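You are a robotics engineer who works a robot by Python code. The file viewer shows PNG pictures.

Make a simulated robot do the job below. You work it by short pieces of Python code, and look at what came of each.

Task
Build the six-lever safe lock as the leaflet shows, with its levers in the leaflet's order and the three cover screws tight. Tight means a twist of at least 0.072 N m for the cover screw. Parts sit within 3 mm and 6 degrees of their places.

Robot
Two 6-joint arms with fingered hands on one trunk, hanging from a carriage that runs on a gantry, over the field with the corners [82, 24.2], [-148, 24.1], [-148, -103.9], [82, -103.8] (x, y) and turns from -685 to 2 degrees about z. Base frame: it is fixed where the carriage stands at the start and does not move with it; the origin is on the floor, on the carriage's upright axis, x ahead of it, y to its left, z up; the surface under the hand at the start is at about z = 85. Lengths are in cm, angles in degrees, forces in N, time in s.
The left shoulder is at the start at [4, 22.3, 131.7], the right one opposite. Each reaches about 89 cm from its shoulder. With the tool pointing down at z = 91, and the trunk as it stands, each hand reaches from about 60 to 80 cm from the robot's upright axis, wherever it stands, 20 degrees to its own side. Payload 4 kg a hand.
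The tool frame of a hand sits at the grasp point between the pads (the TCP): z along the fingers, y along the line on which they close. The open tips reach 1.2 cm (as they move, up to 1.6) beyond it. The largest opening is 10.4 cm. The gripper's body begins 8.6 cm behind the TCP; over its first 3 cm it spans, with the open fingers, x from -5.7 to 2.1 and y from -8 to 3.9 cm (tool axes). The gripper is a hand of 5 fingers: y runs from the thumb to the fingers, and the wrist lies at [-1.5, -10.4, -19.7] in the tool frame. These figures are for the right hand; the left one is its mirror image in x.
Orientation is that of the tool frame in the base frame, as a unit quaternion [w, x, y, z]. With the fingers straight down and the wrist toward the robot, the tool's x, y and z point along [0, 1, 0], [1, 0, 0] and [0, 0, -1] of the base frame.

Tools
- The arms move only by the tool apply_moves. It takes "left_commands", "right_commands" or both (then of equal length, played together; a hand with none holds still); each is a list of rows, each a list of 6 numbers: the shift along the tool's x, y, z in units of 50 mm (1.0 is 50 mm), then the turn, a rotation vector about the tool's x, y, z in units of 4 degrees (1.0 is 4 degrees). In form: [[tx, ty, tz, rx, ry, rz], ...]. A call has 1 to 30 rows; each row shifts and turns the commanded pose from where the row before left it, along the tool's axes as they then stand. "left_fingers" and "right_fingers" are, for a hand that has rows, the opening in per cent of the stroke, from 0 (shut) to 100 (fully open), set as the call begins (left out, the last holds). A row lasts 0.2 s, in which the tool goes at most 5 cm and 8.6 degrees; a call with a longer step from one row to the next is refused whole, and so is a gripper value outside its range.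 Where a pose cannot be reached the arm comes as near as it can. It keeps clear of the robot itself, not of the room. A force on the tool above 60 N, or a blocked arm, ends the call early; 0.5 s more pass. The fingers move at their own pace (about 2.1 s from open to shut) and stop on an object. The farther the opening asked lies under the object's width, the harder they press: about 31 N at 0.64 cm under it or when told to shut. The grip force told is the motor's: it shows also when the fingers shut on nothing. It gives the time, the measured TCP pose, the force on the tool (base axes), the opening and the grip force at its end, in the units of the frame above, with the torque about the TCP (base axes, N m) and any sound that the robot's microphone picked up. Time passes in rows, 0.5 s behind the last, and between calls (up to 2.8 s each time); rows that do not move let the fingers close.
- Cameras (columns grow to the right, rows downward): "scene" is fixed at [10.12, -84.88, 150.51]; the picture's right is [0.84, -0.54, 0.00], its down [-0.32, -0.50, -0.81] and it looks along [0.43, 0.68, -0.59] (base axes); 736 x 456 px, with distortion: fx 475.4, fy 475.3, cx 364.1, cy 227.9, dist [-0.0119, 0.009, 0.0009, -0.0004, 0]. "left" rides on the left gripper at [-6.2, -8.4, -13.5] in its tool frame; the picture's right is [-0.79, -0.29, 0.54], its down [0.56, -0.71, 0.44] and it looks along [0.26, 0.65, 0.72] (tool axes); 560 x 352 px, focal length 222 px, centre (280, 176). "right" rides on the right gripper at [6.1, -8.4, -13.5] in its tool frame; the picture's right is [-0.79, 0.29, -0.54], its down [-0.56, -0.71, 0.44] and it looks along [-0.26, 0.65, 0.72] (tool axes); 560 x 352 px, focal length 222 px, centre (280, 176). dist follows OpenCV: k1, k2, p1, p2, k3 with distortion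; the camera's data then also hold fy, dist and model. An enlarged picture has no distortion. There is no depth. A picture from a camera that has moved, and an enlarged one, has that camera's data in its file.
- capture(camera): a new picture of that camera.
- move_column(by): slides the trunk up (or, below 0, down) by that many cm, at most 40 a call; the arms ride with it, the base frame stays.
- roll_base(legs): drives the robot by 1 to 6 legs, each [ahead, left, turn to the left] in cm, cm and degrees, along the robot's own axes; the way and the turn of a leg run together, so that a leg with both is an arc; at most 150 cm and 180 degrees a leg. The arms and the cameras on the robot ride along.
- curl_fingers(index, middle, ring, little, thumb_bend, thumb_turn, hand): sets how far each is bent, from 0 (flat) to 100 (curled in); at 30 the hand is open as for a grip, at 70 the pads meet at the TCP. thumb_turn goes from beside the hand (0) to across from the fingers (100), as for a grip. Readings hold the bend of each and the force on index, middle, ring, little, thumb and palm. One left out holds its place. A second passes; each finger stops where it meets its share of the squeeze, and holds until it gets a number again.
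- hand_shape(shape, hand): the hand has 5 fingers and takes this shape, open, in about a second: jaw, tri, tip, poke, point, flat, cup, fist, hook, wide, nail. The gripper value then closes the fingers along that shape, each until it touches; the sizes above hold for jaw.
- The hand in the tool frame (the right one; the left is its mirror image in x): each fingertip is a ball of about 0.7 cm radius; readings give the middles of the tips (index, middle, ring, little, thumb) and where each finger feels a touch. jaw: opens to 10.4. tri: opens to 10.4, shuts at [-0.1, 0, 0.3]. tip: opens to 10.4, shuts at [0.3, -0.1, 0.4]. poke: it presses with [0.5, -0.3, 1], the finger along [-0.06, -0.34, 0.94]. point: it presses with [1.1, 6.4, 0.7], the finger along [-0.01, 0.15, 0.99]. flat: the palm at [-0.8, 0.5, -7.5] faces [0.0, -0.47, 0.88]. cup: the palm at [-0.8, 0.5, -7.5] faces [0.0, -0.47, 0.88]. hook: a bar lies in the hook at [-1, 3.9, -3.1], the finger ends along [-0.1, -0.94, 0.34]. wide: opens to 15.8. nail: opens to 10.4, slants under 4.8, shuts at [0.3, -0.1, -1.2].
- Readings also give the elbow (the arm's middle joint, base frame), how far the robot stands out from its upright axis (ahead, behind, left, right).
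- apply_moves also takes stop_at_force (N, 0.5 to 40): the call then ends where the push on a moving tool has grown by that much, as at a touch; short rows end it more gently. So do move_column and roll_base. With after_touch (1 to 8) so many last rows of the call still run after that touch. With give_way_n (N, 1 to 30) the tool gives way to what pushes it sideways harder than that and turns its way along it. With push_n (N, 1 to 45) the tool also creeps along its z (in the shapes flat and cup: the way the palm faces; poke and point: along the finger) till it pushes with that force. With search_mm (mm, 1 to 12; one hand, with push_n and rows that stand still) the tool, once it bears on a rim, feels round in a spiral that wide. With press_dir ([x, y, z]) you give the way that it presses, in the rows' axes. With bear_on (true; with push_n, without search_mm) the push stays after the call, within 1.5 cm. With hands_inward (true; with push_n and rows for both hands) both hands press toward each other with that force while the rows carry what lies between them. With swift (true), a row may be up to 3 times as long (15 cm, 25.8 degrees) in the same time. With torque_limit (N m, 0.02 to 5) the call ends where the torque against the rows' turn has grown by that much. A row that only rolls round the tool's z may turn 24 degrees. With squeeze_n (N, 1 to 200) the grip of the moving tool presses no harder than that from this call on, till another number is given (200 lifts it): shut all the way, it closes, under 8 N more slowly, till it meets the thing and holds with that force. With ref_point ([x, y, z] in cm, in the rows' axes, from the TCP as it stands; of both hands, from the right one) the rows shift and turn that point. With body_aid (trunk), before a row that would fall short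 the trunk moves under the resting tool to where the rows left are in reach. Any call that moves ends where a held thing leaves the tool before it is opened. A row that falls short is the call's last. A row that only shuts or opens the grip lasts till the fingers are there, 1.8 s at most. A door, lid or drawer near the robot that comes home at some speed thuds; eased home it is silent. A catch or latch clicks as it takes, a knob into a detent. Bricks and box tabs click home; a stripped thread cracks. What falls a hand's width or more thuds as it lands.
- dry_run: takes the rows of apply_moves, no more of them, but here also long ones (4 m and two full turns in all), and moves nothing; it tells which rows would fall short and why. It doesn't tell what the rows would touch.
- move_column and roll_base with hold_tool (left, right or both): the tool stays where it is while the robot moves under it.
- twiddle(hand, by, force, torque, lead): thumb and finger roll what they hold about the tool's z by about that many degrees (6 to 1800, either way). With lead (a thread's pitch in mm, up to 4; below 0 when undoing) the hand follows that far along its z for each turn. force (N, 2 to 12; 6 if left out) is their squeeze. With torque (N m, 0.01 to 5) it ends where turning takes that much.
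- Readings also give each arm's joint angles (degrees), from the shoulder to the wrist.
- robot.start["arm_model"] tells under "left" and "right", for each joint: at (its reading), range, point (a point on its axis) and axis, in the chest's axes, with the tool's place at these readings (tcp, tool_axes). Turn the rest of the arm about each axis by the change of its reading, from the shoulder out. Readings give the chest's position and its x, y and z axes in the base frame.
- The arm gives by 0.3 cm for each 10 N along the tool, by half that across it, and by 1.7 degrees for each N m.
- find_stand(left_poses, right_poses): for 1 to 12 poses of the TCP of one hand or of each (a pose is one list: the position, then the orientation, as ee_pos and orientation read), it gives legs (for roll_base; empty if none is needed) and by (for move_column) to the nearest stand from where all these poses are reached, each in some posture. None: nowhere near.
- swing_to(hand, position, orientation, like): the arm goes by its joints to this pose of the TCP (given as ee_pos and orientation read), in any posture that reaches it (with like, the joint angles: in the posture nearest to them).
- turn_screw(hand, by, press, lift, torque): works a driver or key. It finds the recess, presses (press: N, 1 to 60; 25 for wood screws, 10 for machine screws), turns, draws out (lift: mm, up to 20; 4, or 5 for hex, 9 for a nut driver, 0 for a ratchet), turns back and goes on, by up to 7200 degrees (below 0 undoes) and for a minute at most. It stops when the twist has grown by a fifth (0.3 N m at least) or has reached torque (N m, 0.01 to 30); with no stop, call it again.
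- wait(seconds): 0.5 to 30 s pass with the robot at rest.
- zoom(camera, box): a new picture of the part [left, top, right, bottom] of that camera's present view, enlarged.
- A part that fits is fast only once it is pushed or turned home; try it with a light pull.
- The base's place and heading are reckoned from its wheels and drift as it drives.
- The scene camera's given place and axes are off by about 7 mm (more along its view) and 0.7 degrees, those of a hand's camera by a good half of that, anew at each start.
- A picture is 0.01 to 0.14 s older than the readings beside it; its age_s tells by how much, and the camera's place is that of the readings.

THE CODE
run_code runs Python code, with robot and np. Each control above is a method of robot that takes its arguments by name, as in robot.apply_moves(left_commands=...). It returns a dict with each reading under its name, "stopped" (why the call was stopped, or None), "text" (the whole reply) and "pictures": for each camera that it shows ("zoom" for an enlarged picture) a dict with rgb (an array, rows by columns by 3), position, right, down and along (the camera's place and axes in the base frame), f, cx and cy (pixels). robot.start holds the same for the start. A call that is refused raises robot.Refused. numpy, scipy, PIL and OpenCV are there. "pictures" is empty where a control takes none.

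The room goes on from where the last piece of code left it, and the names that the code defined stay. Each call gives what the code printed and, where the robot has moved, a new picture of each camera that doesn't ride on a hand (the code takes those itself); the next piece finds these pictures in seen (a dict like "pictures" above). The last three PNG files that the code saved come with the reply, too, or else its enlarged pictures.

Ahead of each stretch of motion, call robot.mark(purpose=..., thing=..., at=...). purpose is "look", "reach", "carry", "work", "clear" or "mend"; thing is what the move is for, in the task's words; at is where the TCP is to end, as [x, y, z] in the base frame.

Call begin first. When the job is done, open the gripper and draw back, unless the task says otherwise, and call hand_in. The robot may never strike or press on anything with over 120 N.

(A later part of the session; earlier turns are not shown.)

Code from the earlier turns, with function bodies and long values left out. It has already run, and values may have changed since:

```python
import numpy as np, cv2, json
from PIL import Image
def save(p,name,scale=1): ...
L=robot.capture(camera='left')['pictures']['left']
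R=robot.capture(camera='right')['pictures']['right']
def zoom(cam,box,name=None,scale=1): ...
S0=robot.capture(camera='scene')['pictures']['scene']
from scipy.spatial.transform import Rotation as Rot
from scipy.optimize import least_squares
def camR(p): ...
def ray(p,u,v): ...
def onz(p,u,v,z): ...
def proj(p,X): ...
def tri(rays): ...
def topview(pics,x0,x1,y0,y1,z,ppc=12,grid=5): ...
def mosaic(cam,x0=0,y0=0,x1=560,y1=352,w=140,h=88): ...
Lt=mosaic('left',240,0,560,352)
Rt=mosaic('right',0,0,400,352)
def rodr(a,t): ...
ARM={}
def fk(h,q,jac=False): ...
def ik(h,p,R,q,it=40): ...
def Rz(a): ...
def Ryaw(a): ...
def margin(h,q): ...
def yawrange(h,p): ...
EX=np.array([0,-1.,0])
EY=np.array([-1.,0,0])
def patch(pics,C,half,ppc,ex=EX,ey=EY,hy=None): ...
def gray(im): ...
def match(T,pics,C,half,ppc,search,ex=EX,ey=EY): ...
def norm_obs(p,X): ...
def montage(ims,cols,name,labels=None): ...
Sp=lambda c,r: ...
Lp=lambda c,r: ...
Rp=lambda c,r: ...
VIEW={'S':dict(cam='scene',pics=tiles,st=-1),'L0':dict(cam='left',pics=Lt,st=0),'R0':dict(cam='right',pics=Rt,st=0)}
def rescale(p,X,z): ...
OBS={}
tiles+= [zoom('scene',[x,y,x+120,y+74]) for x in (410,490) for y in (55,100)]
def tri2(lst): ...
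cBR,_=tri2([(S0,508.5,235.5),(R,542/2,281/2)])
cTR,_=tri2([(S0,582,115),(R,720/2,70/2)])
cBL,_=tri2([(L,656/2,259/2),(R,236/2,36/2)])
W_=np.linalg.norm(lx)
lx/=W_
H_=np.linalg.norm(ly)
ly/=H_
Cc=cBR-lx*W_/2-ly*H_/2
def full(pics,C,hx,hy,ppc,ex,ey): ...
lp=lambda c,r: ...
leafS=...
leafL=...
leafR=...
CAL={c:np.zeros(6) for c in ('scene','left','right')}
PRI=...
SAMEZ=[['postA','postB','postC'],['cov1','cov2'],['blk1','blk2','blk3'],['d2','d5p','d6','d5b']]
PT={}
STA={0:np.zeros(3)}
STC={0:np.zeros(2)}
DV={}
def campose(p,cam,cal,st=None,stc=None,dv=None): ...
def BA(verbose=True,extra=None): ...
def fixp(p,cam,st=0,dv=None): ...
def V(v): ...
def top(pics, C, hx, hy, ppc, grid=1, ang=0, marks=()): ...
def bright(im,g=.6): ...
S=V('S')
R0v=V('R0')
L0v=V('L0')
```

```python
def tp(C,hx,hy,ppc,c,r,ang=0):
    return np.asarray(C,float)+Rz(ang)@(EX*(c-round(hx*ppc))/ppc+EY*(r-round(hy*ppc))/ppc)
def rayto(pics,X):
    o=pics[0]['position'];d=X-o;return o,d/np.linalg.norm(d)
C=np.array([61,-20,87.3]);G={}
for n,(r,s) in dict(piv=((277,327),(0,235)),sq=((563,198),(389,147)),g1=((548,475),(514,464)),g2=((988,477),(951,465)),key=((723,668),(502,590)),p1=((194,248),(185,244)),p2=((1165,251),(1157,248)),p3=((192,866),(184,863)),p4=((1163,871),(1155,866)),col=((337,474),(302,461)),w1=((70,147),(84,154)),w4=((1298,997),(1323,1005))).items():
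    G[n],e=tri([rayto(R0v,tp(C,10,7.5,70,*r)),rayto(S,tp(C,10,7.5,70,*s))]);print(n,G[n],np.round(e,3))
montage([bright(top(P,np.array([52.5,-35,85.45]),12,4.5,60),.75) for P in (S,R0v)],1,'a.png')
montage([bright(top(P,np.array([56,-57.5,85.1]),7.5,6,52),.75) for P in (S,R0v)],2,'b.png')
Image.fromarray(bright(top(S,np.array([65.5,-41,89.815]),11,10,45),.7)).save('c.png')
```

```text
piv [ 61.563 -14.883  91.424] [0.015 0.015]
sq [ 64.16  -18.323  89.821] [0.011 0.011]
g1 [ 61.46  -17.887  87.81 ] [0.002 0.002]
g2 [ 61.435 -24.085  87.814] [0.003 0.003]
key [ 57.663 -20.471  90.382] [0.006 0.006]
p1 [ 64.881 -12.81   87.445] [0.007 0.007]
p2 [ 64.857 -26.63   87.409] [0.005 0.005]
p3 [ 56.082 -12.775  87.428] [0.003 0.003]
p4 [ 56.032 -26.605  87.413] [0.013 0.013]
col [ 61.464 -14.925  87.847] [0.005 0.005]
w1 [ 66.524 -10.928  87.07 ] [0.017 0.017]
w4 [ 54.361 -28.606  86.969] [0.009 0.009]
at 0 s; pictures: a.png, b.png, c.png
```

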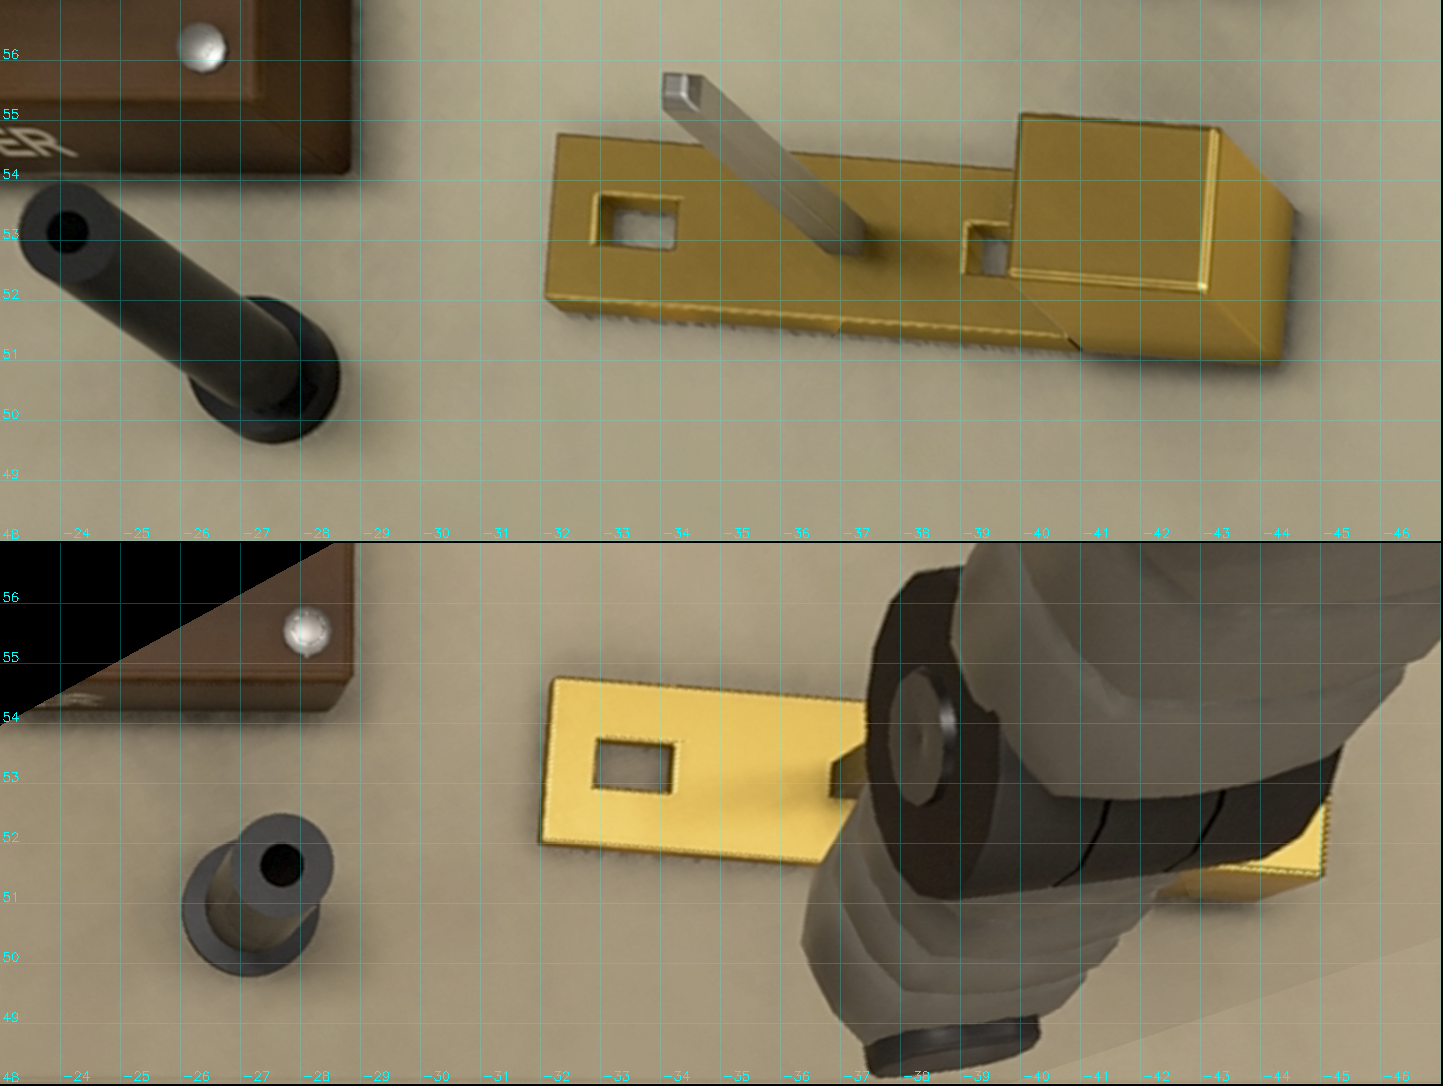

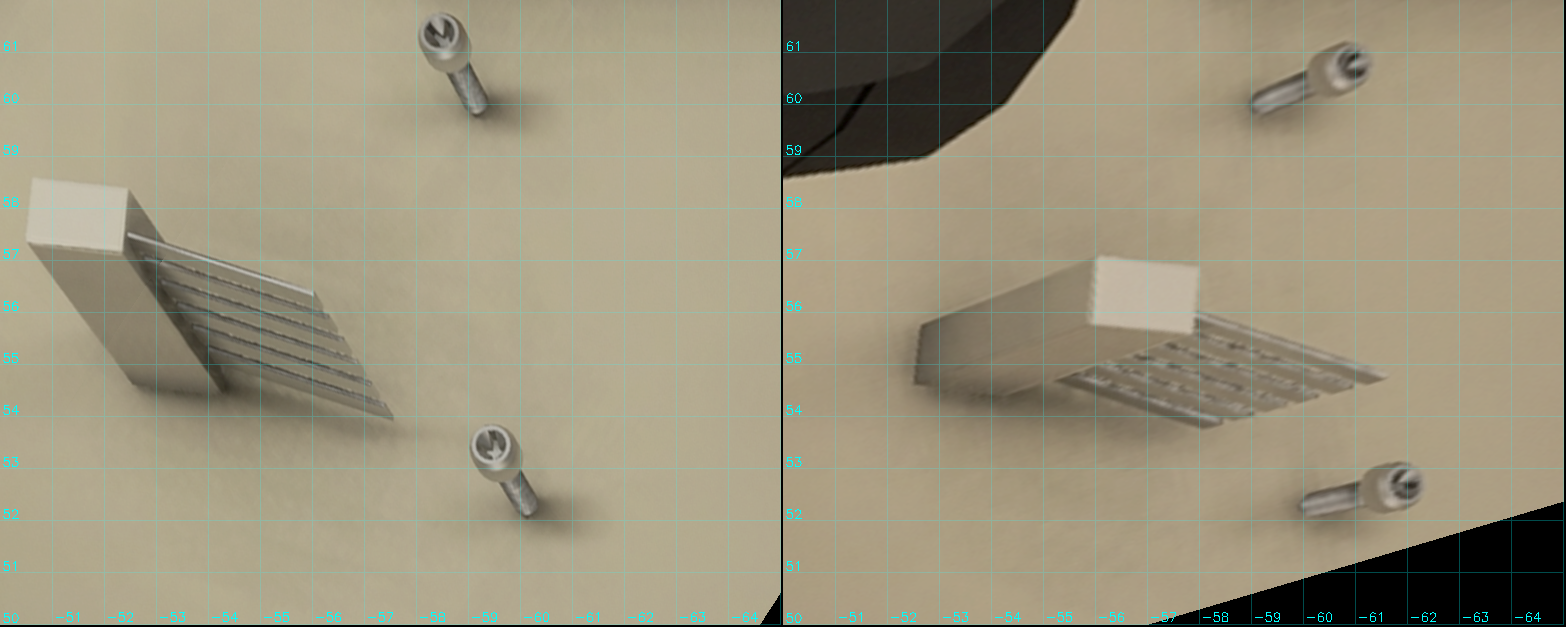

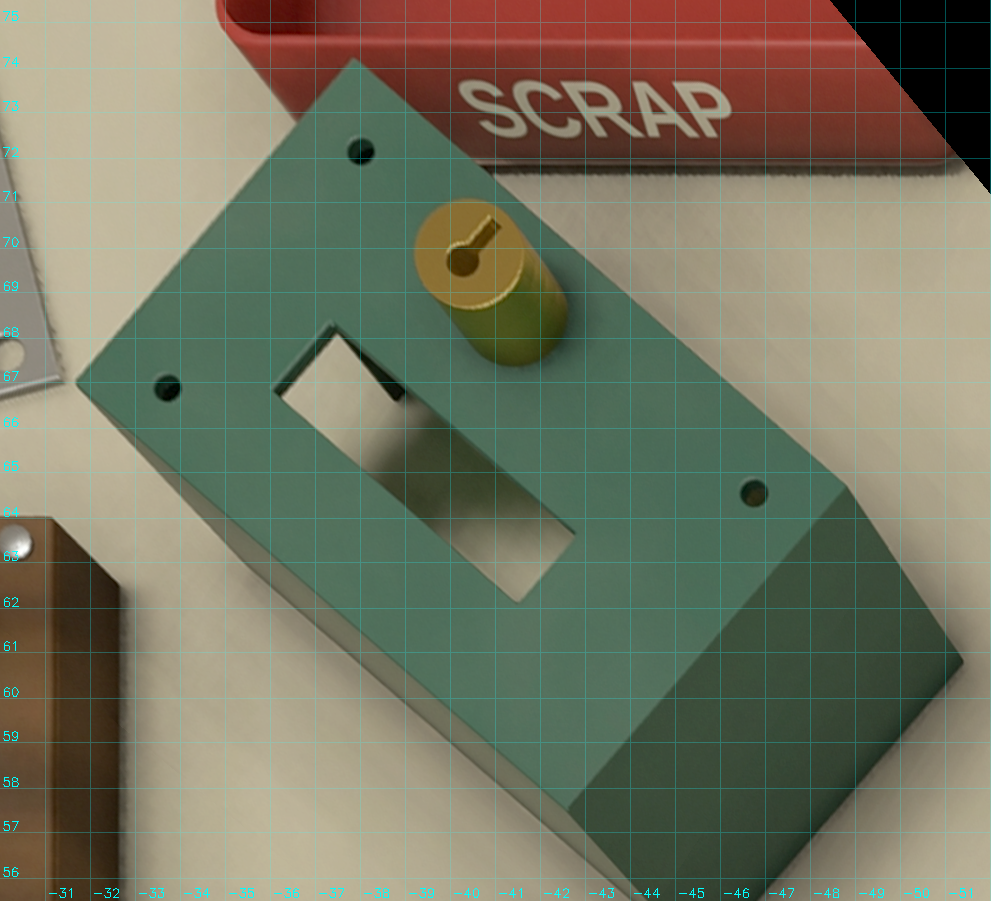

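```python
Image.fromarray(top(L0v,np.array([57.5,4,86.655]),6,6,85)).save('a.png')
montage([top(L0v,np.array([52.3,13,85.25]),5.5,2,110,ang=-14.2),top(R0v,np.array([75.3,-25.1,85.25]),5.5,2,110,ang=105.5)],1,'b.png')
lf=V('S')
Image.fromarray(bright(full(lf,PT['key2']-ly*1.5,4.6,3.4,150,lx,ly),.7)).save('c.png')
```

```text
at 0 s; pictures: a.png, b.png, c.png
```

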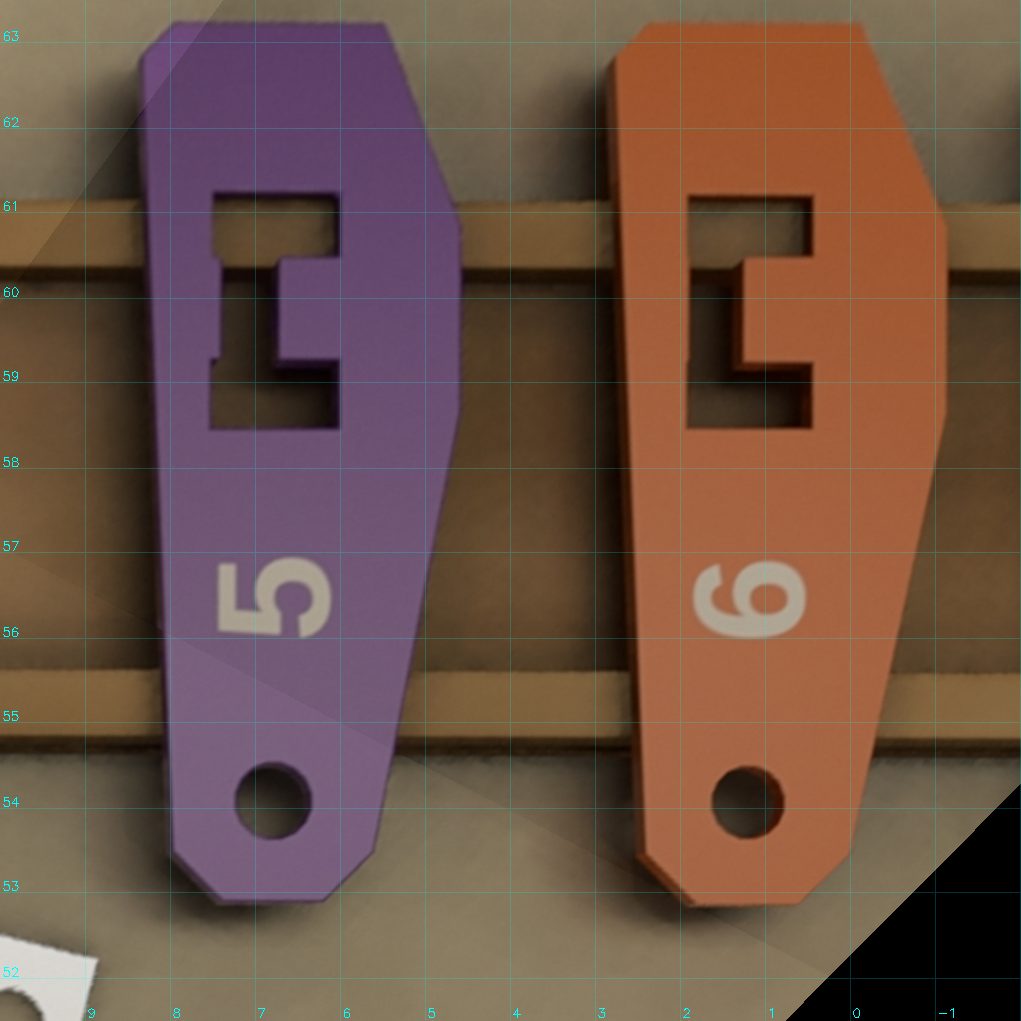

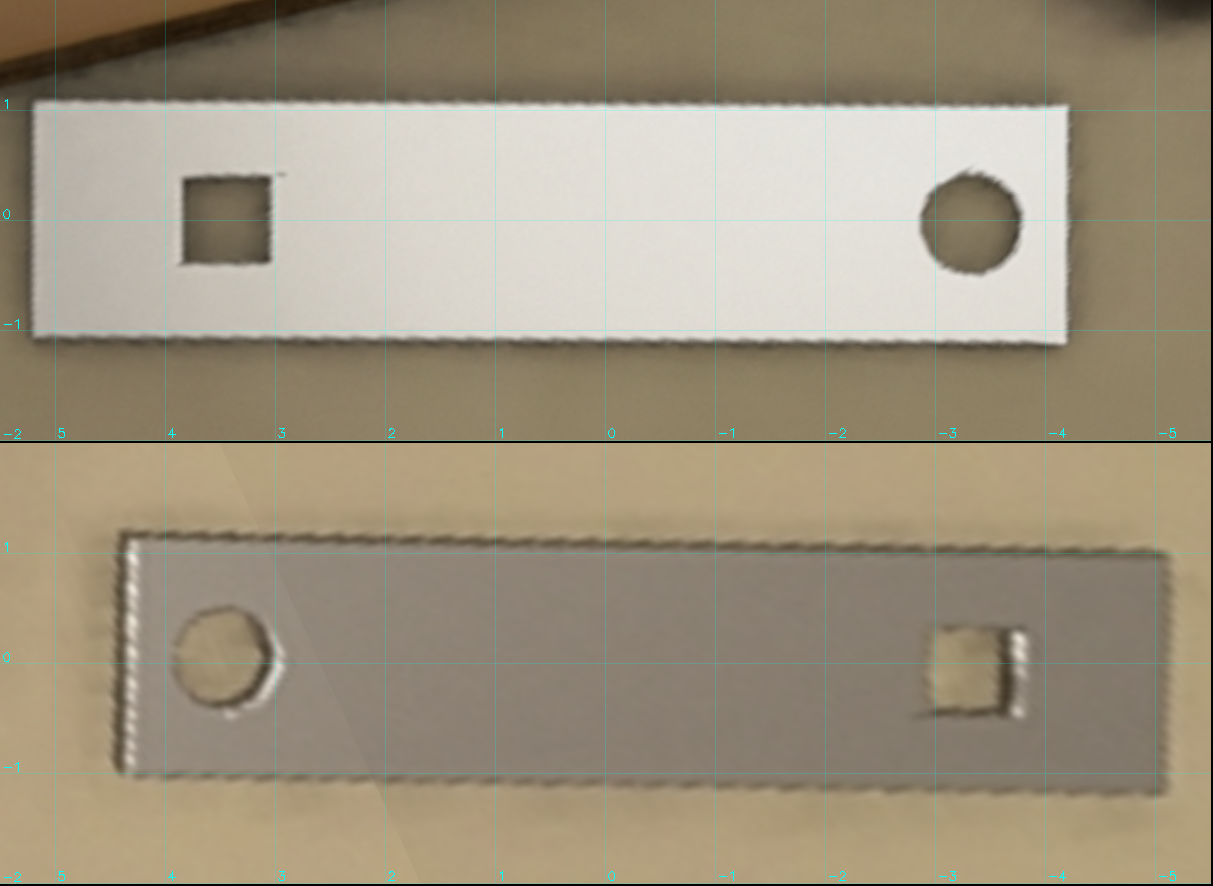

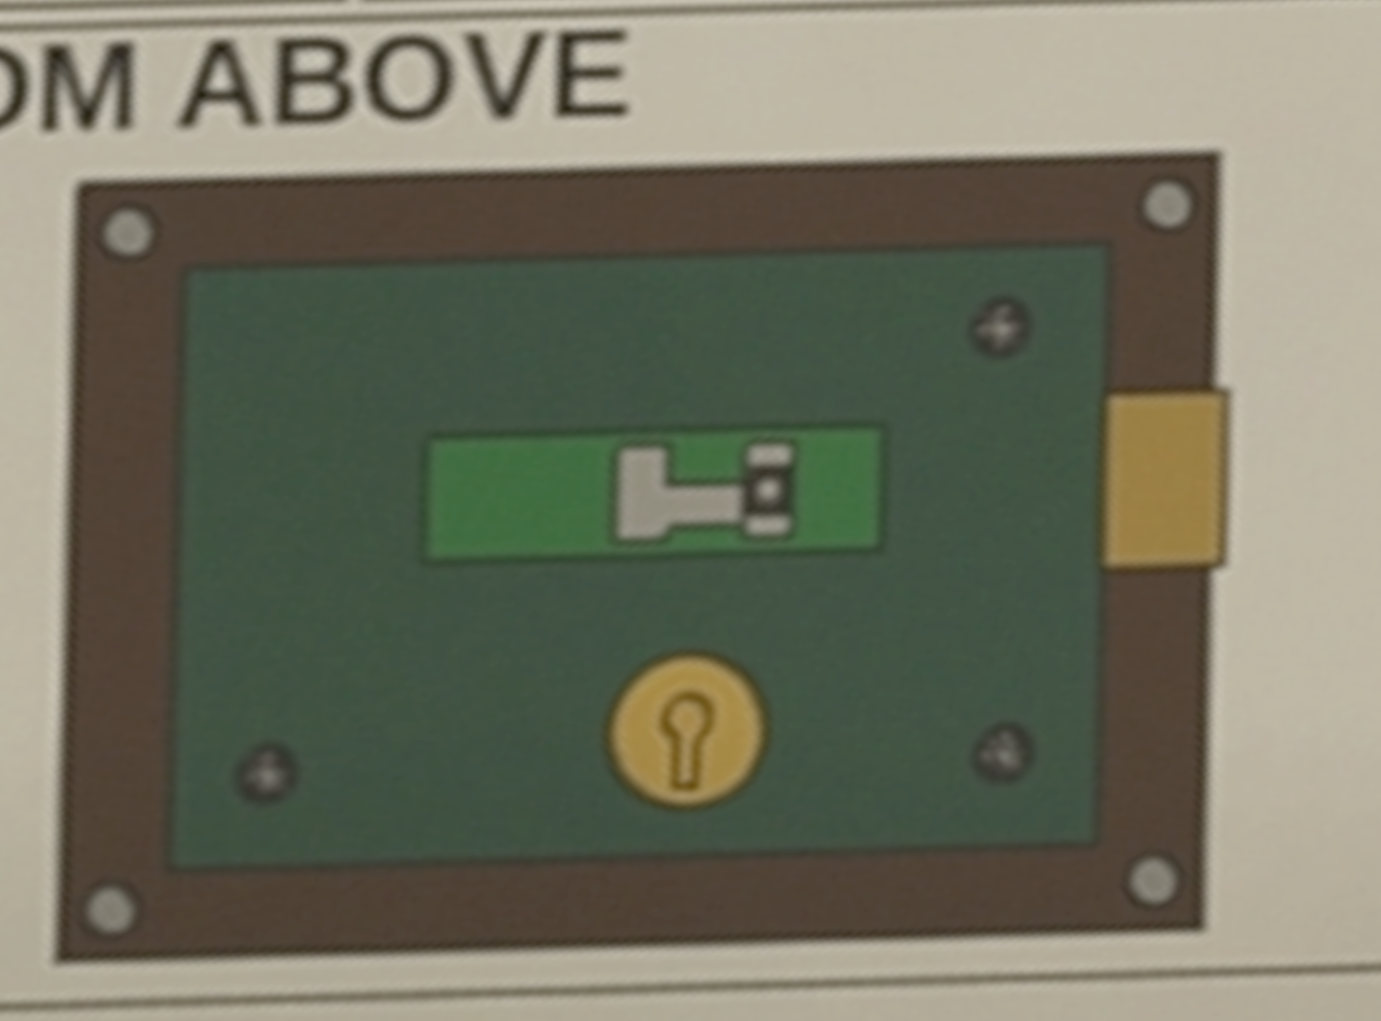

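```python
def poly_edges(P,step=.3,hole=False,z=0,inset=.15):
    P=np.array(P,float);area=np.sum(P[:,0]*np.roll(P[:,1],-1)-P[:,1]*np.roll(P[:,0],-1));E=[]
    for a,b in zip(P,np.roll(P,-1,0)):
        L=np.linalg.norm(b-a);t=(b-a)/L;n=np.array([t[1],-t[0]])*np.sign(area)*(-1 if hole else 1)
        for s in np.linspace(inset,L-inset,max(2,int(L/step))):E.append(np.r_[a+t*s,z,n,0])
    return E
def circ_edges(c,r,n=16,hole=False,z=0):
    return [np.r_[c[0]+r*np.cos(a),c[1]+r*np.sin(a),z,np.array([np.cos(a),np.sin(a)])*(-1 if hole else 1),0] for a in np.arange(n)*2*np.pi/n]
def seg_edges(a,b,n,z=0,k=4): return [np.r_[np.array(a)+(np.array(b)-a)*s,z,n,0] for s in np.linspace(.15,.85,k)]
LEVO=[(-1.17,.6),(-.6,1.17),(8.7,1.52),(9.14,1.12),(9.14,-1.32),(6.76,-2.2),(4.57,-2.2),(-.6,-1.17),(-1.17,-.6)]
LEV=np.array(poly_edges(LEVO)+circ_edges((0,0),.455,hole=True)+seg_edges((7.15,-.76),(7.15,.76),(-1,0))+seg_edges((4.37,-.76),(4.37,.76),(1,0)))
SPO=[(-.88,1.07),(8.53,1.07),(8.53,-1.07),(-.88,-1.07)]
SPC=np.array(poly_edges(SPO)+circ_edges((0,0),.455,hole=True)+poly_edges([(6.37,.4),(7.17,.4),(7.17,-.4),(6.37,-.4)],.2,True))
def PR(x): return np.array(x[:3],float),Rot.from_euler('ZYX',x[3:6],degrees=True).as_matrix()
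def sample(pics,X):
    # X: (n,m,3) -> colours, each row from the tile that holds it best
    mid=X[:,X.shape[1]//2];best=np.full(len(X),-1);bs=np.full(len(X),2.)
    for i,p in enumerate(pics):
        h,w=p['rgb'].shape[:2];s=np.full(len(X),1e9)
        for Y in (X[:,0],X[:,-1]):
            uv=proj(p,Y);s=np.minimum(s,np.minimum.reduce([uv[:,0],w-1-uv[:,0],uv[:,1],h-1-uv[:,1]]))
        s[((mid-p['position'])@camR(p))[:,2]<1]=-1
        m=s>bs;best[m]=i;bs[m]=s[m]
    out=np.zeros(X.shape,np.float32)
    for i in set(best)-{-1}:
        m=best==i;uv=proj(pics[i],X[m]).astype(np.float32);out[m]=cv2.remap(pics[i]['rgb'].astype(np.float32),uv[...,0],uv[...,1],cv2.INTER_LINEAR)
    return out,best>=0
from scipy.ndimage import gaussian_filter1d
def find_edges(pics,E,t,Rm,w,thr=4,frac=.5,occ=None):
    P=E[:,:3]@Rm.T+t;N=E[:,3:]@Rm.T;T=np.cross(Rm[:,2],N);s=np.linspace(-w,w,61)
    acc=0;ok=True
    for k in (-.06,0,.06):
        c,o=sample(pics,P[:,None]+N[:,None]*s[None,:,None]+k*T[:,None]);acc=acc+c/3;ok=ok&o
    if occ is not None: ok=ok&~occ(pics[0]['position'],P)
    ds=s[1]-s[0];g=np.linalg.norm(gaussian_filter1d(acc,max(1,.02/ds),axis=1,order=1),axis=2)/ds*.05
    out=[]
    for i in np.where(ok)[0]:
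        gi=g[i];pk=[j for j in range(2,59) if gi[j]>=gi[j-1] and gi[j]>gi[j+1] and gi[j]>max(thr,frac*gi.max())]
        if not pk:continue
        j=pk[0];d=.5*(gi[j-1]-gi[j+1])/(gi[j-1]-2*gi[j]+gi[j+1]);out.append((i,P[i]+N[i]*(s[j]+d*ds)))
    return out
def fitm(E,x0,views,sig,ws=(.5,.35,.2,.12,.1),occ=None,frac=.5,thr=4):
    x0=np.array(x0,float);x=x0.copy();sig=np.array(sig,float)
    for w in ws:
        t,Rm=PR(x);D=[]
        for pics in views:
            f=find_edges(pics,E,t,Rm,w,thr,frac,occ)
            if f:D.append((pics[0]['position'],np.array([i for i,_ in f]),np.array([X for _,X in f])))
        def res(x):
            t,Rm=PR(x);r=[]
            for o,I,X in D:
                om=(o-t)@Rm;d=(X-o)@Rm;Y=om+d*((E[I,2]-om[2])/d[:,2])[:,None];r.append(np.sum((Y-E[I,:3])*E[I,3:],1)/.03)
            return np.concatenate(r+[(x-x0)/sig])
        s=least_squares(res,x,loss='cauchy',f_scale=max(1,w/.1));x=s.x
    r=s.fun[:-6]*.03;sd=np.sqrt(np.diag(np.linalg.inv(s.jac.T@s.jac)))
    return x,dict(n=len(r),inl=int((np.abs(r)<.04).sum()),med=round(float(np.median(np.abs(r))),3),sd=np.round(sd,2))
def show(pics,E,x,ctr=(4,0),hx=6,hy=3,ppc=60,g=.8):
    t,Rm=PR(x);C=t+Rm@np.r_[ctr,0];im=bright(patch(pics,C,hx,ppc,Rm[:,0],-Rm[:,1],hy),g).copy();om=(pics[0]['position']-t)@Rm
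    for e in E:
        d=e[:3]-om;Y=om+d*(-om[2]/d[2]);cv2.circle(im,(int(round((Y[0]-ctr[0]+hx)*ppc)),int(round((hy-Y[1]+ctr[1])*ppc))),1,(0,255,255),-1)
    return im
def seed(hS,gS,hL,gL,A=None,B=None,fa=Sp,fb=Lp,va='S',vb='L0'):
    def rr(f,v,c):
        p0=VIEW[v]['pics'][0];xy=norm_obs(p0,f(*c));q=fixp(p0,VIEW[v]['cam']);d=camR(q)@np.r_[xy,1];return q['position'],d/np.linalg.norm(d)
    h=tri([rr(fa,va,hS),rr(fb,vb,hL)])[0];g=tri([rr(fa,va,gS),rr(fb,vb,gL)])[0];d=g-h
    return np.r_[h,np.degrees(np.arctan2(d[1],d[0])),-np.degrees(np.arcsin(d[2]/np.linalg.norm(d))),0]
PART={}
init={'blue':seed((248,315),(283,360),(257,253),(331,330)),'yellow':seed((357,318),(367,393),(461,268),(477,388)),'red':seed((624,393),(701,439),(888,394),(982,463)),
'green':seed((713,337),(762,282),(986,300),(1063,212)),'purple':np.r_[54.09,6.78,86.655,0,0,0],'orange':np.r_[54.07,1.2,86.655,0,0,0],
'A':seed((489,310),(464,395),(666,256),(625,391)),'B':seed((384,497),(310,453),(461,541),(344,468)),'C':np.r_[51.46,9.77,85.25,75.6,0,0],'E':np.r_[71.95,-26.05,85.25,15,0,0]}
ims=[]
for n,x0 in init.items():
    E=LEV if len(n)>1 else SPC
    if n in'BCE':x0[2]=85.25;x0[4]=0
    vs=[S,L0v]+([R0v] if n in('red','green','orange','E') else [])
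    if n=='C':vs=[L0v]
    x,info=fitm(E,x0,vs,[1,1,.5 if n!='C' else .02,10,10 if n!='C' else .1,15 if n!='C' else .1]);PART[n]=x;print(n,x,info)
    ims+=[show(v,E,x,ppc=42,hy=2.6) for v in (S,L0v if n!='E' else R0v)]
montage(ims,4,'a.png')
```

```text
blue [  76.896   31.337   85.585 -136.911   -7.004    0.374] {'n': 210, 'inl': 167, 'med': 0.021, 'sd': array([0.01, 0.01, 0.01, 0.1 , 0.04, 0.24])}
yellow [  75.501   21.099   86.605 -172.022    0.222    1.804] {'n': 207, 'inl': 154, 'med': 0.021, 'sd': array([0.01, 0.01, 0.01, 0.11, 0.08, 0.13])}
red [  69.526    0.533   86.661 -120.863    7.808   -1.699] {'n': 314, 'inl': 222, 'med': 0.018, 'sd': array([0.01, 0.01, 0.01, 0.07, 0.08, 0.34])}
green [ 74.933  -4.715  85.413 -41.148  -0.239  -1.402] {'n': 315, 'inl': 233, 'med': 0.024, 'sd': array([0.01, 0.01, 0.01, 0.1 , 0.08, 0.18])}
purple [54.098  6.792 86.609 -0.01  -0.065  0.508] {'n': 210, 'inl': 200, 'med': 0.008, 'sd': array([0.01, 0.01, 0.01, 0.07, 0.06, 0.11])}
orange [54.089  1.215 86.619 -0.169  0.037  1.946] {'n': 278, 'inl': 202, 'med': 0.021, 'sd': array([0.01, 0.01, 0.01, 0.1 , 0.09, 0.16])}
A [ 76.2    11.26   86.481 162.736  -0.001   0.665] {'n': 192, 'inl': 164, 'med': 0.016, 'sd': array([0.01, 0.01, 0.01, 0.1 , 0.08, 0.18])}
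B [62.858 21.404 85.27  58.559  0.118  2.048] {'n': 205, 'inl': 177, 'med': 0.009, 'sd': array([0.01, 0.01, 0.01, 0.06, 0.08, 0.63])}
C [51.453  9.787 85.244 75.467  0.008  0.   ] {'n': 106, 'inl': 106, 'med': 0.002, 'sd': array([0.01, 0.01, 0.02, 0.07, 0.1 , 0.1 ])}
E [ 72.002 -25.978  85.242  14.375  -0.122   1.074] {'n': 257, 'inl': 209, 'med': 0.013, 'sd': array([0.01, 0.01, 0.01, 0.07, 0.08, 0.23])}
at 0 s; pictures: none, as the robot has not moved
```

View /workdir/runs/start0/a.png

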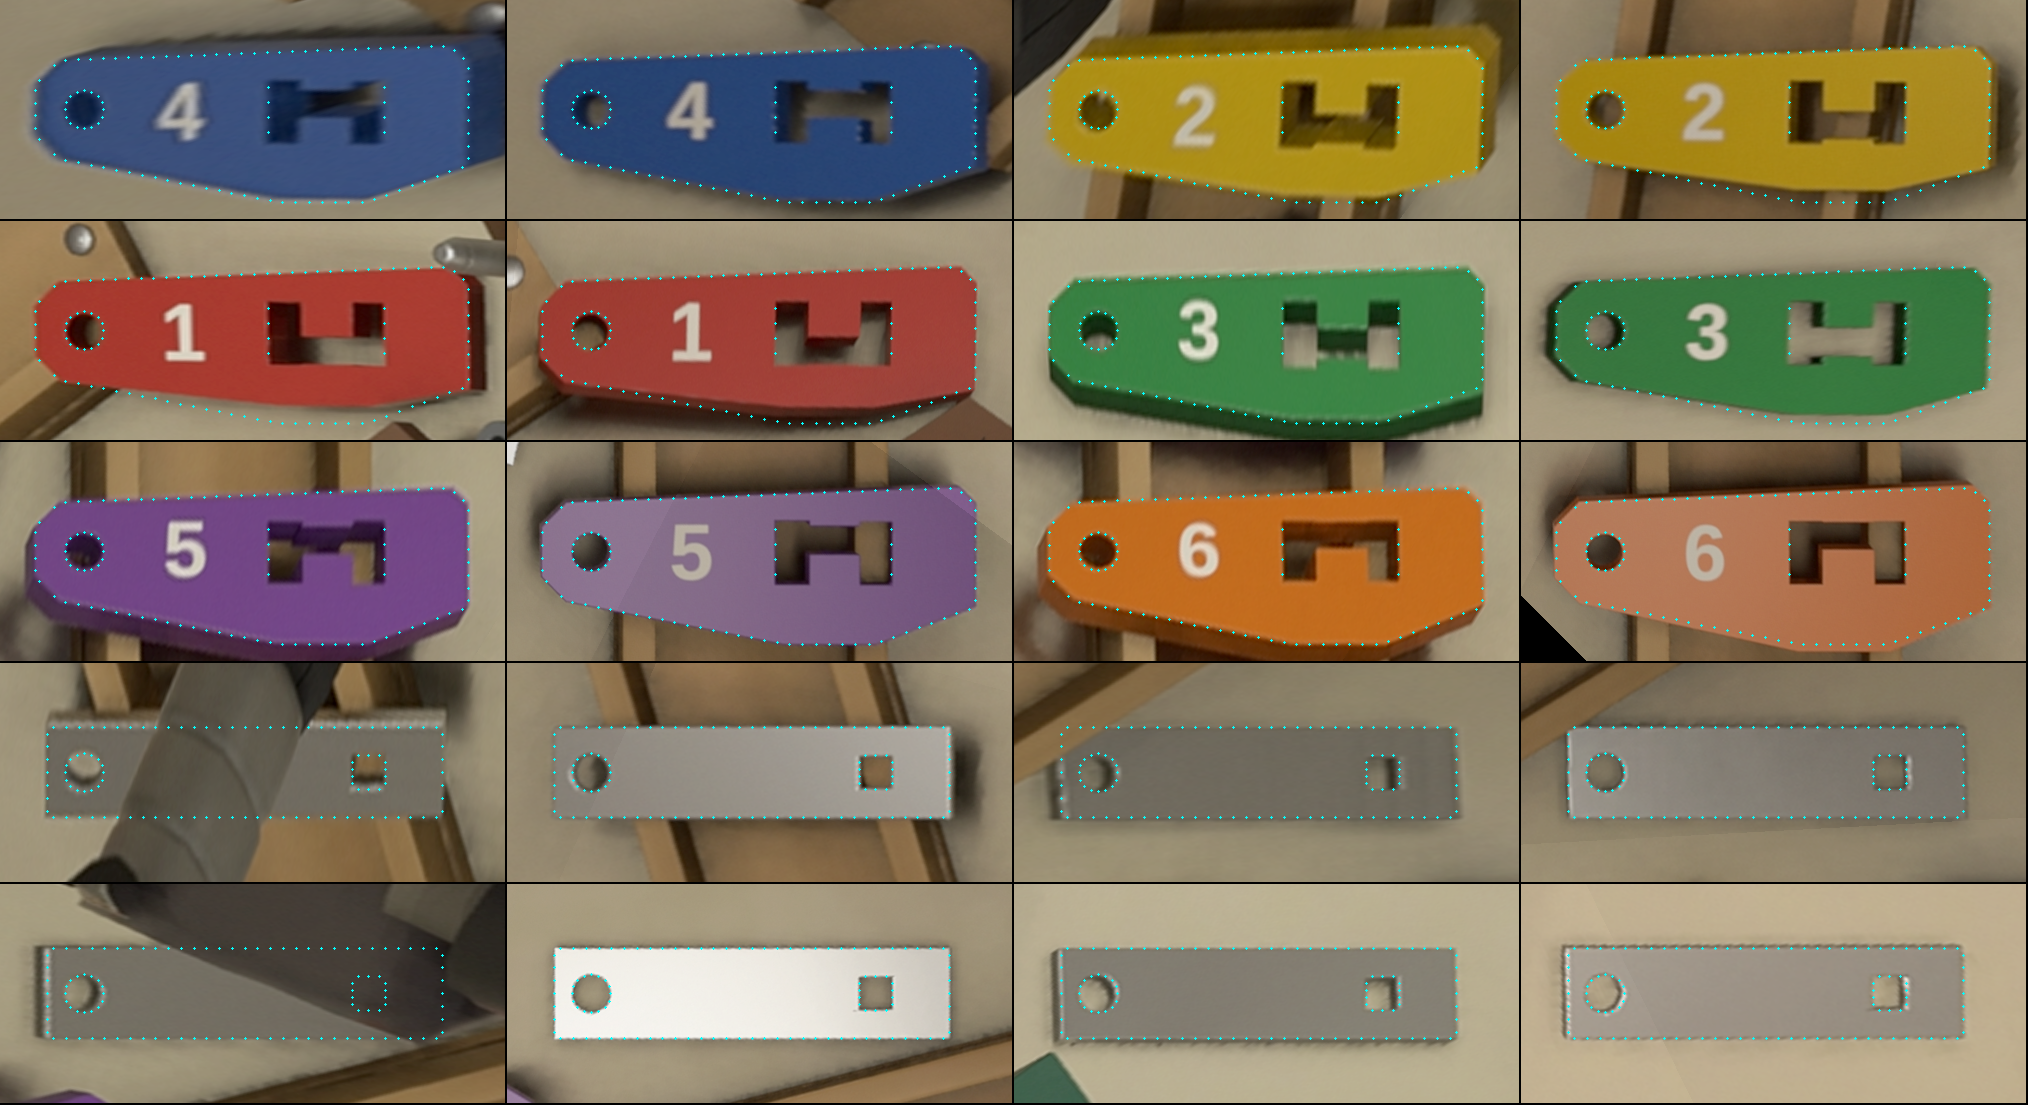

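```python
NUM=dict(red=1,yellow=2,green=3,blue=4,purple=5,orange=6)
def levo(n):
    b=-(1.7+.1*NUM[n]);return [(-1.17,.6),(-.6,1.17),(8.7,1.52),(9.14,1.12),(9.14,-1.32),(6.76,b),(4.57,b),(-.6,-1.17),(-1.17,-.6)]
MOD={n:np.array(poly_edges(levo(n))+circ_edges((0,0),.455,hole=True)+seg_edges((7.15,-.76),(7.15,.76),(-1,0))+seg_edges((4.37,-.76),(4.37,.76),(1,0))) for n in NUM}
for n in 'ABCDE':MOD[n]=SPC
for n in NUM:
    vs=[S,L0v]+([R0v] if n in('red','green') else [])
    PART[n],info=fitm(MOD[n],PART[n],vs,[1,1,.5,10,10,15],ws=(.25,.15,.1));print(n,PART[n],info)
Image.fromarray(bright(top(L0v,np.array([57,35,85.25]),4,6,70),.7)).save('a.png')
PART['D']=np.r_[53.9,35.0,85.25,-2,0,0]
def pinch(n,u=4.):
    t,Rm=PR(PART[n]);return t+Rm@np.r_[u,0,0]
def wrap(a):return (a+180)%360-180
def rel(st,p,yaw):
    Q=Rz(-st[2]);return Q@(np.asarray(p,float)-np.r_[st[0],st[1],st[3]]),wrap(yaw-st[2])
# table of joint margins over relative position and yaw (right hand; the left is its mirror)
XS=np.arange(10,62,4);YS=np.arange(-70,8,4);ZS=[-54,-60,-66];AS=np.arange(-180,181,15)
import time;t0=time.time()
TAB=np.full((len(ZS),len(XS),len(YS),len(AS)),-1.);QT=np.zeros(TAB.shape+(6,))
for iz,z in enumerate(ZS):
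    for ix,x in enumerate(XS):
        for iy,y in enumerate(YS):
            p=np.array([x,y,z+1.]);
            for a0 in (0,60,-45,120):
                q0,e=ik('right',p,Ryaw(a0),ARM['right']['q0'],50)
                if e<.1:break
            if e>.1:continue
            i0=list(AS).index(a0)
            for s in (1,-1):
                q=q0;i=i0
                while 0<=i<len(AS):
                    q,e=ik('right',p,Ryaw(AS[i]),q,15)
                    if e>.1:break
                    TAB[iz,ix,iy,i]=margin('right',q);QT[iz,ix,iy,i]=q;i+=s
print(time.time()-t0)
for iz,z in enumerate(ZS):
    print('dz',z,' y:',' '.join(f'{y:8d}' for y in YS[::2]))
    for ix,x in list(enumerate(XS))[::2]:
        print(f'x {x:3d}     ',' '.join((f'{AS[m].min():4d}:{AS[m].max():<3d}' if m.any() else '    -   ') for m in (TAB[iz,ix,::2]>4)))
```

```text
red [  69.512    0.545   86.66  -120.855    7.876   -0.073] {'n': 315, 'inl': 270, 'med': 0.015, 'sd': array([0.01, 0.01, 0.01, 0.07, 0.08, 0.26])}
yellow [  75.473   21.103   86.627 -172.081    0.04    -0.181] {'n': 210, 'inl': 197, 'med': 0.01, 'sd': array([0.01, 0.01, 0.01, 0.09, 0.06, 0.11])}
green [ 74.941  -4.726  85.399 -41.346  -0.164   0.213] {'n': 315, 'inl': 292, 'med': 0.014, 'sd': array([0.01, 0.01, 0.01, 0.08, 0.06, 0.1 ])}
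blue [  76.898   31.349   85.58  -137.107   -6.996   -0.22 ] {'n': 210, 'inl': 185, 'med': 0.015, 'sd': array([0.01, 0.01, 0.01, 0.08, 0.04, 0.17])}
purple [54.098  6.792 86.609 -0.011 -0.065  0.511] {'n': 210, 'inl': 200, 'med': 0.008, 'sd': array([0.01, 0.01, 0.01, 0.07, 0.06, 0.11])}
orange [54.06   1.204 86.641 -0.321 -0.138  0.832] {'n': 210, 'inl': 176, 'med': 0.019, 'sd': array([0.01, 0.01, 0.01, 0.13, 0.09, 0.12])}
55.085514307022095
dz -54  y:      -70      -62      -54      -46      -38      -30      -22      -14       -6        2
x  10        30:60    60:150  105:180  120:180 -135:-60 -135:-60   60:120   45:105     -        -   
x  18          -      45:150   60:165 -120:-45 -120:135 -135:120    0:105   45:105     -        -   
x  26      -180:30     0:0     30:135 -120:135 -120:120 -120:120    0:105   45:90      -        -   
x  34      -150:15  -180:75  -135:120 -120:120 -120:105 -120:105  -15:105   45:90      -        -   
x  42      -120:0   -135:45  -165:90  -135:105 -120:105 -120:105 -120:105   30:105   75:120     -   
x  50       -75:-30 -105:15  -120:45  -135:75  -165:105 -165:150 -150:165   15:165   60:150     -   
x  58          -     -45:-30  -75:15   -90:45  -105:60  -105:75  -105:90   -15:90    45:90    75:90 
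dz -60  y:      -70      -62      -54      -46      -38      -30      -22      -14       -6        2
x  10       -45:15     0:180   45:165 -150:-45   60:150 -150:135  -30:135   30:135     -        -   
x  18      -180:15     0:75     0:150 -150:150 -135:135 -135:135  -15:120   45:120     -        -   
x  26      -150:15  -180:60  -165:150 -135:135 -135:135 -135:120  -15:120   30:120     -        -   
x  34      -120:0   -150:45  -180:105 -150:135 -135:120 -135:120 -135:120   30:120   90:120     -   
x  42       -90:-15 -120:15  -150:60  -165:105 -165:150 -150:135 -150:135   15:180   60:150     -   
x  50          -     -75:-15 -105:30  -120:60  -120:75  -135:105 -120:120    0:120   45:120     -   
x  58          -        -     -45:-15  -75:15   -75:45   -75:60   -75:75   -60:75    30:75    60:60 
dz -66  y:      -70      -62      -54      -46      -38      -30      -22      -14       -6        2
x  10          -     -15:30     0:180    0:180 -165:165 -165:165  -60:165   15:150     -        -   
x  18      -150:-15  -15:45  -165:135 -165:150 -165:165 -165:150 -165:150   30:150     -        -   
x  26      -120:-15 -165:30  -180:105 -165:150 -165:150 -165:150 -150:150   15:165   75:105     -   
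x  34       -90:-30 -120:15  -150:60  -180:120 -165:150 -165:165 -150:165   15:165   60:135     -   
x  42          -     -90:-15 -120:30  -135:60  -150:90  -150:135 -150:150    0:150   45:135     -   
x  50          -        -     -75:0    -90:30   -90:45  -105:75   -90:90   -45:90    30:90    75:75 
x  58          -        -        -        -     -45:15   -45:30   -45:45   -30:45   -15:45      -
at 0 s; pictures: a.png
```

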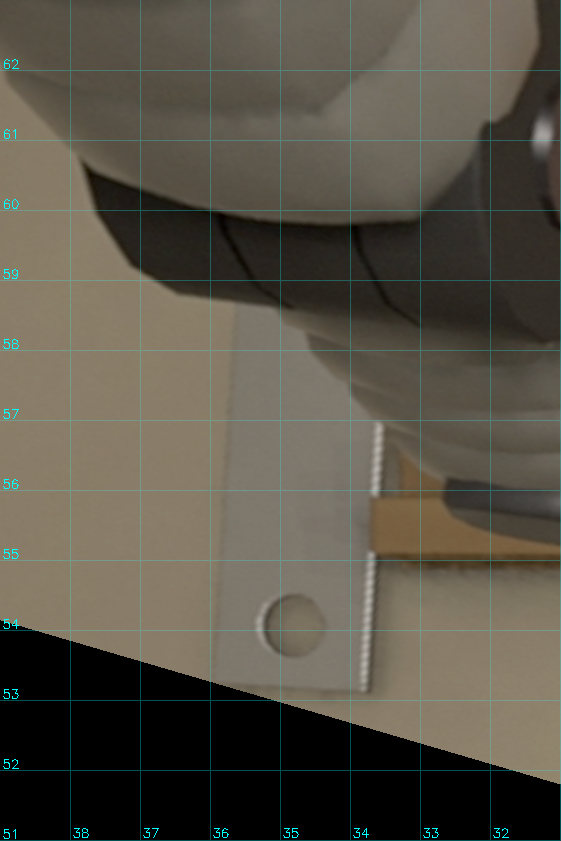

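```python
LAST=dict(robot.start)
def quatR(q):return Rot.from_quat([q[1],q[2],q[3],q[0]]).as_matrix()
def pose(h,r=None):
    r=r or LAST;return np.array(r[h+'_ee_pos'],float),quatR(r[h+'_orientation'])
def tips(h,r=None):
    r=r or LAST;p,Rm=pose(h,r);return p+np.array(r[h+'_fingertips'])@Rm.T
def look(pics,X,half,ppc,balls=(),g=.7,hy=None,marks=()):
    o=pics[0]['position'];d=X-o;D=np.linalg.norm(d);d=d/D;ex=np.cross(d,[0,0,1.]);ex/=np.linalg.norm(ex);ey=np.cross(d,ex)
    im=bright(patch(pics,X,half,ppc,ex,ey,hy),g).copy();H,W=im.shape[:2]
    for B,r in balls:
        k=D/((B-o)@d);Y=o+(B-o)*k-X;cv2.circle(im,(int(round(((W-1)/2+Y@ex*ppc)*16)),int(round(((H-1)/2+Y@ey*ppc)*16))),int(r*k*ppc*16),(0,255,255),1,cv2.LINE_AA,4)
    for B in marks:
        k=D/((B-o)@d);Y=o+(B-o)*k-X;cv2.drawMarker(im,(int(round((W-1)/2+Y@ex*ppc)),int(round((H-1)/2+Y@ey*ppc))),(255,0,255),cv2.MARKER_CROSS,11,1)
    return im
T=tips('right');TL=tips('left');Lt2=[fixp(p,'left') for p in mosaic('left',200,120,360,352)]
bl=[(t,.7) for t in T];bL=[(t,.7) for t in TL]
montage([look(S,T[4],2.5,80,bl),look(S,T[1],2.5,80,bl),look(R0v,T[4],2.5,80,bl),look(R0v,T[1],2.5,80,bl),look(Lt2,TL[4],2.5,80,bL),look(Lt2,TL[1],2.5,80,bL)],3,'a.png')
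```

```text
at 0 s; pictures: a.png
```

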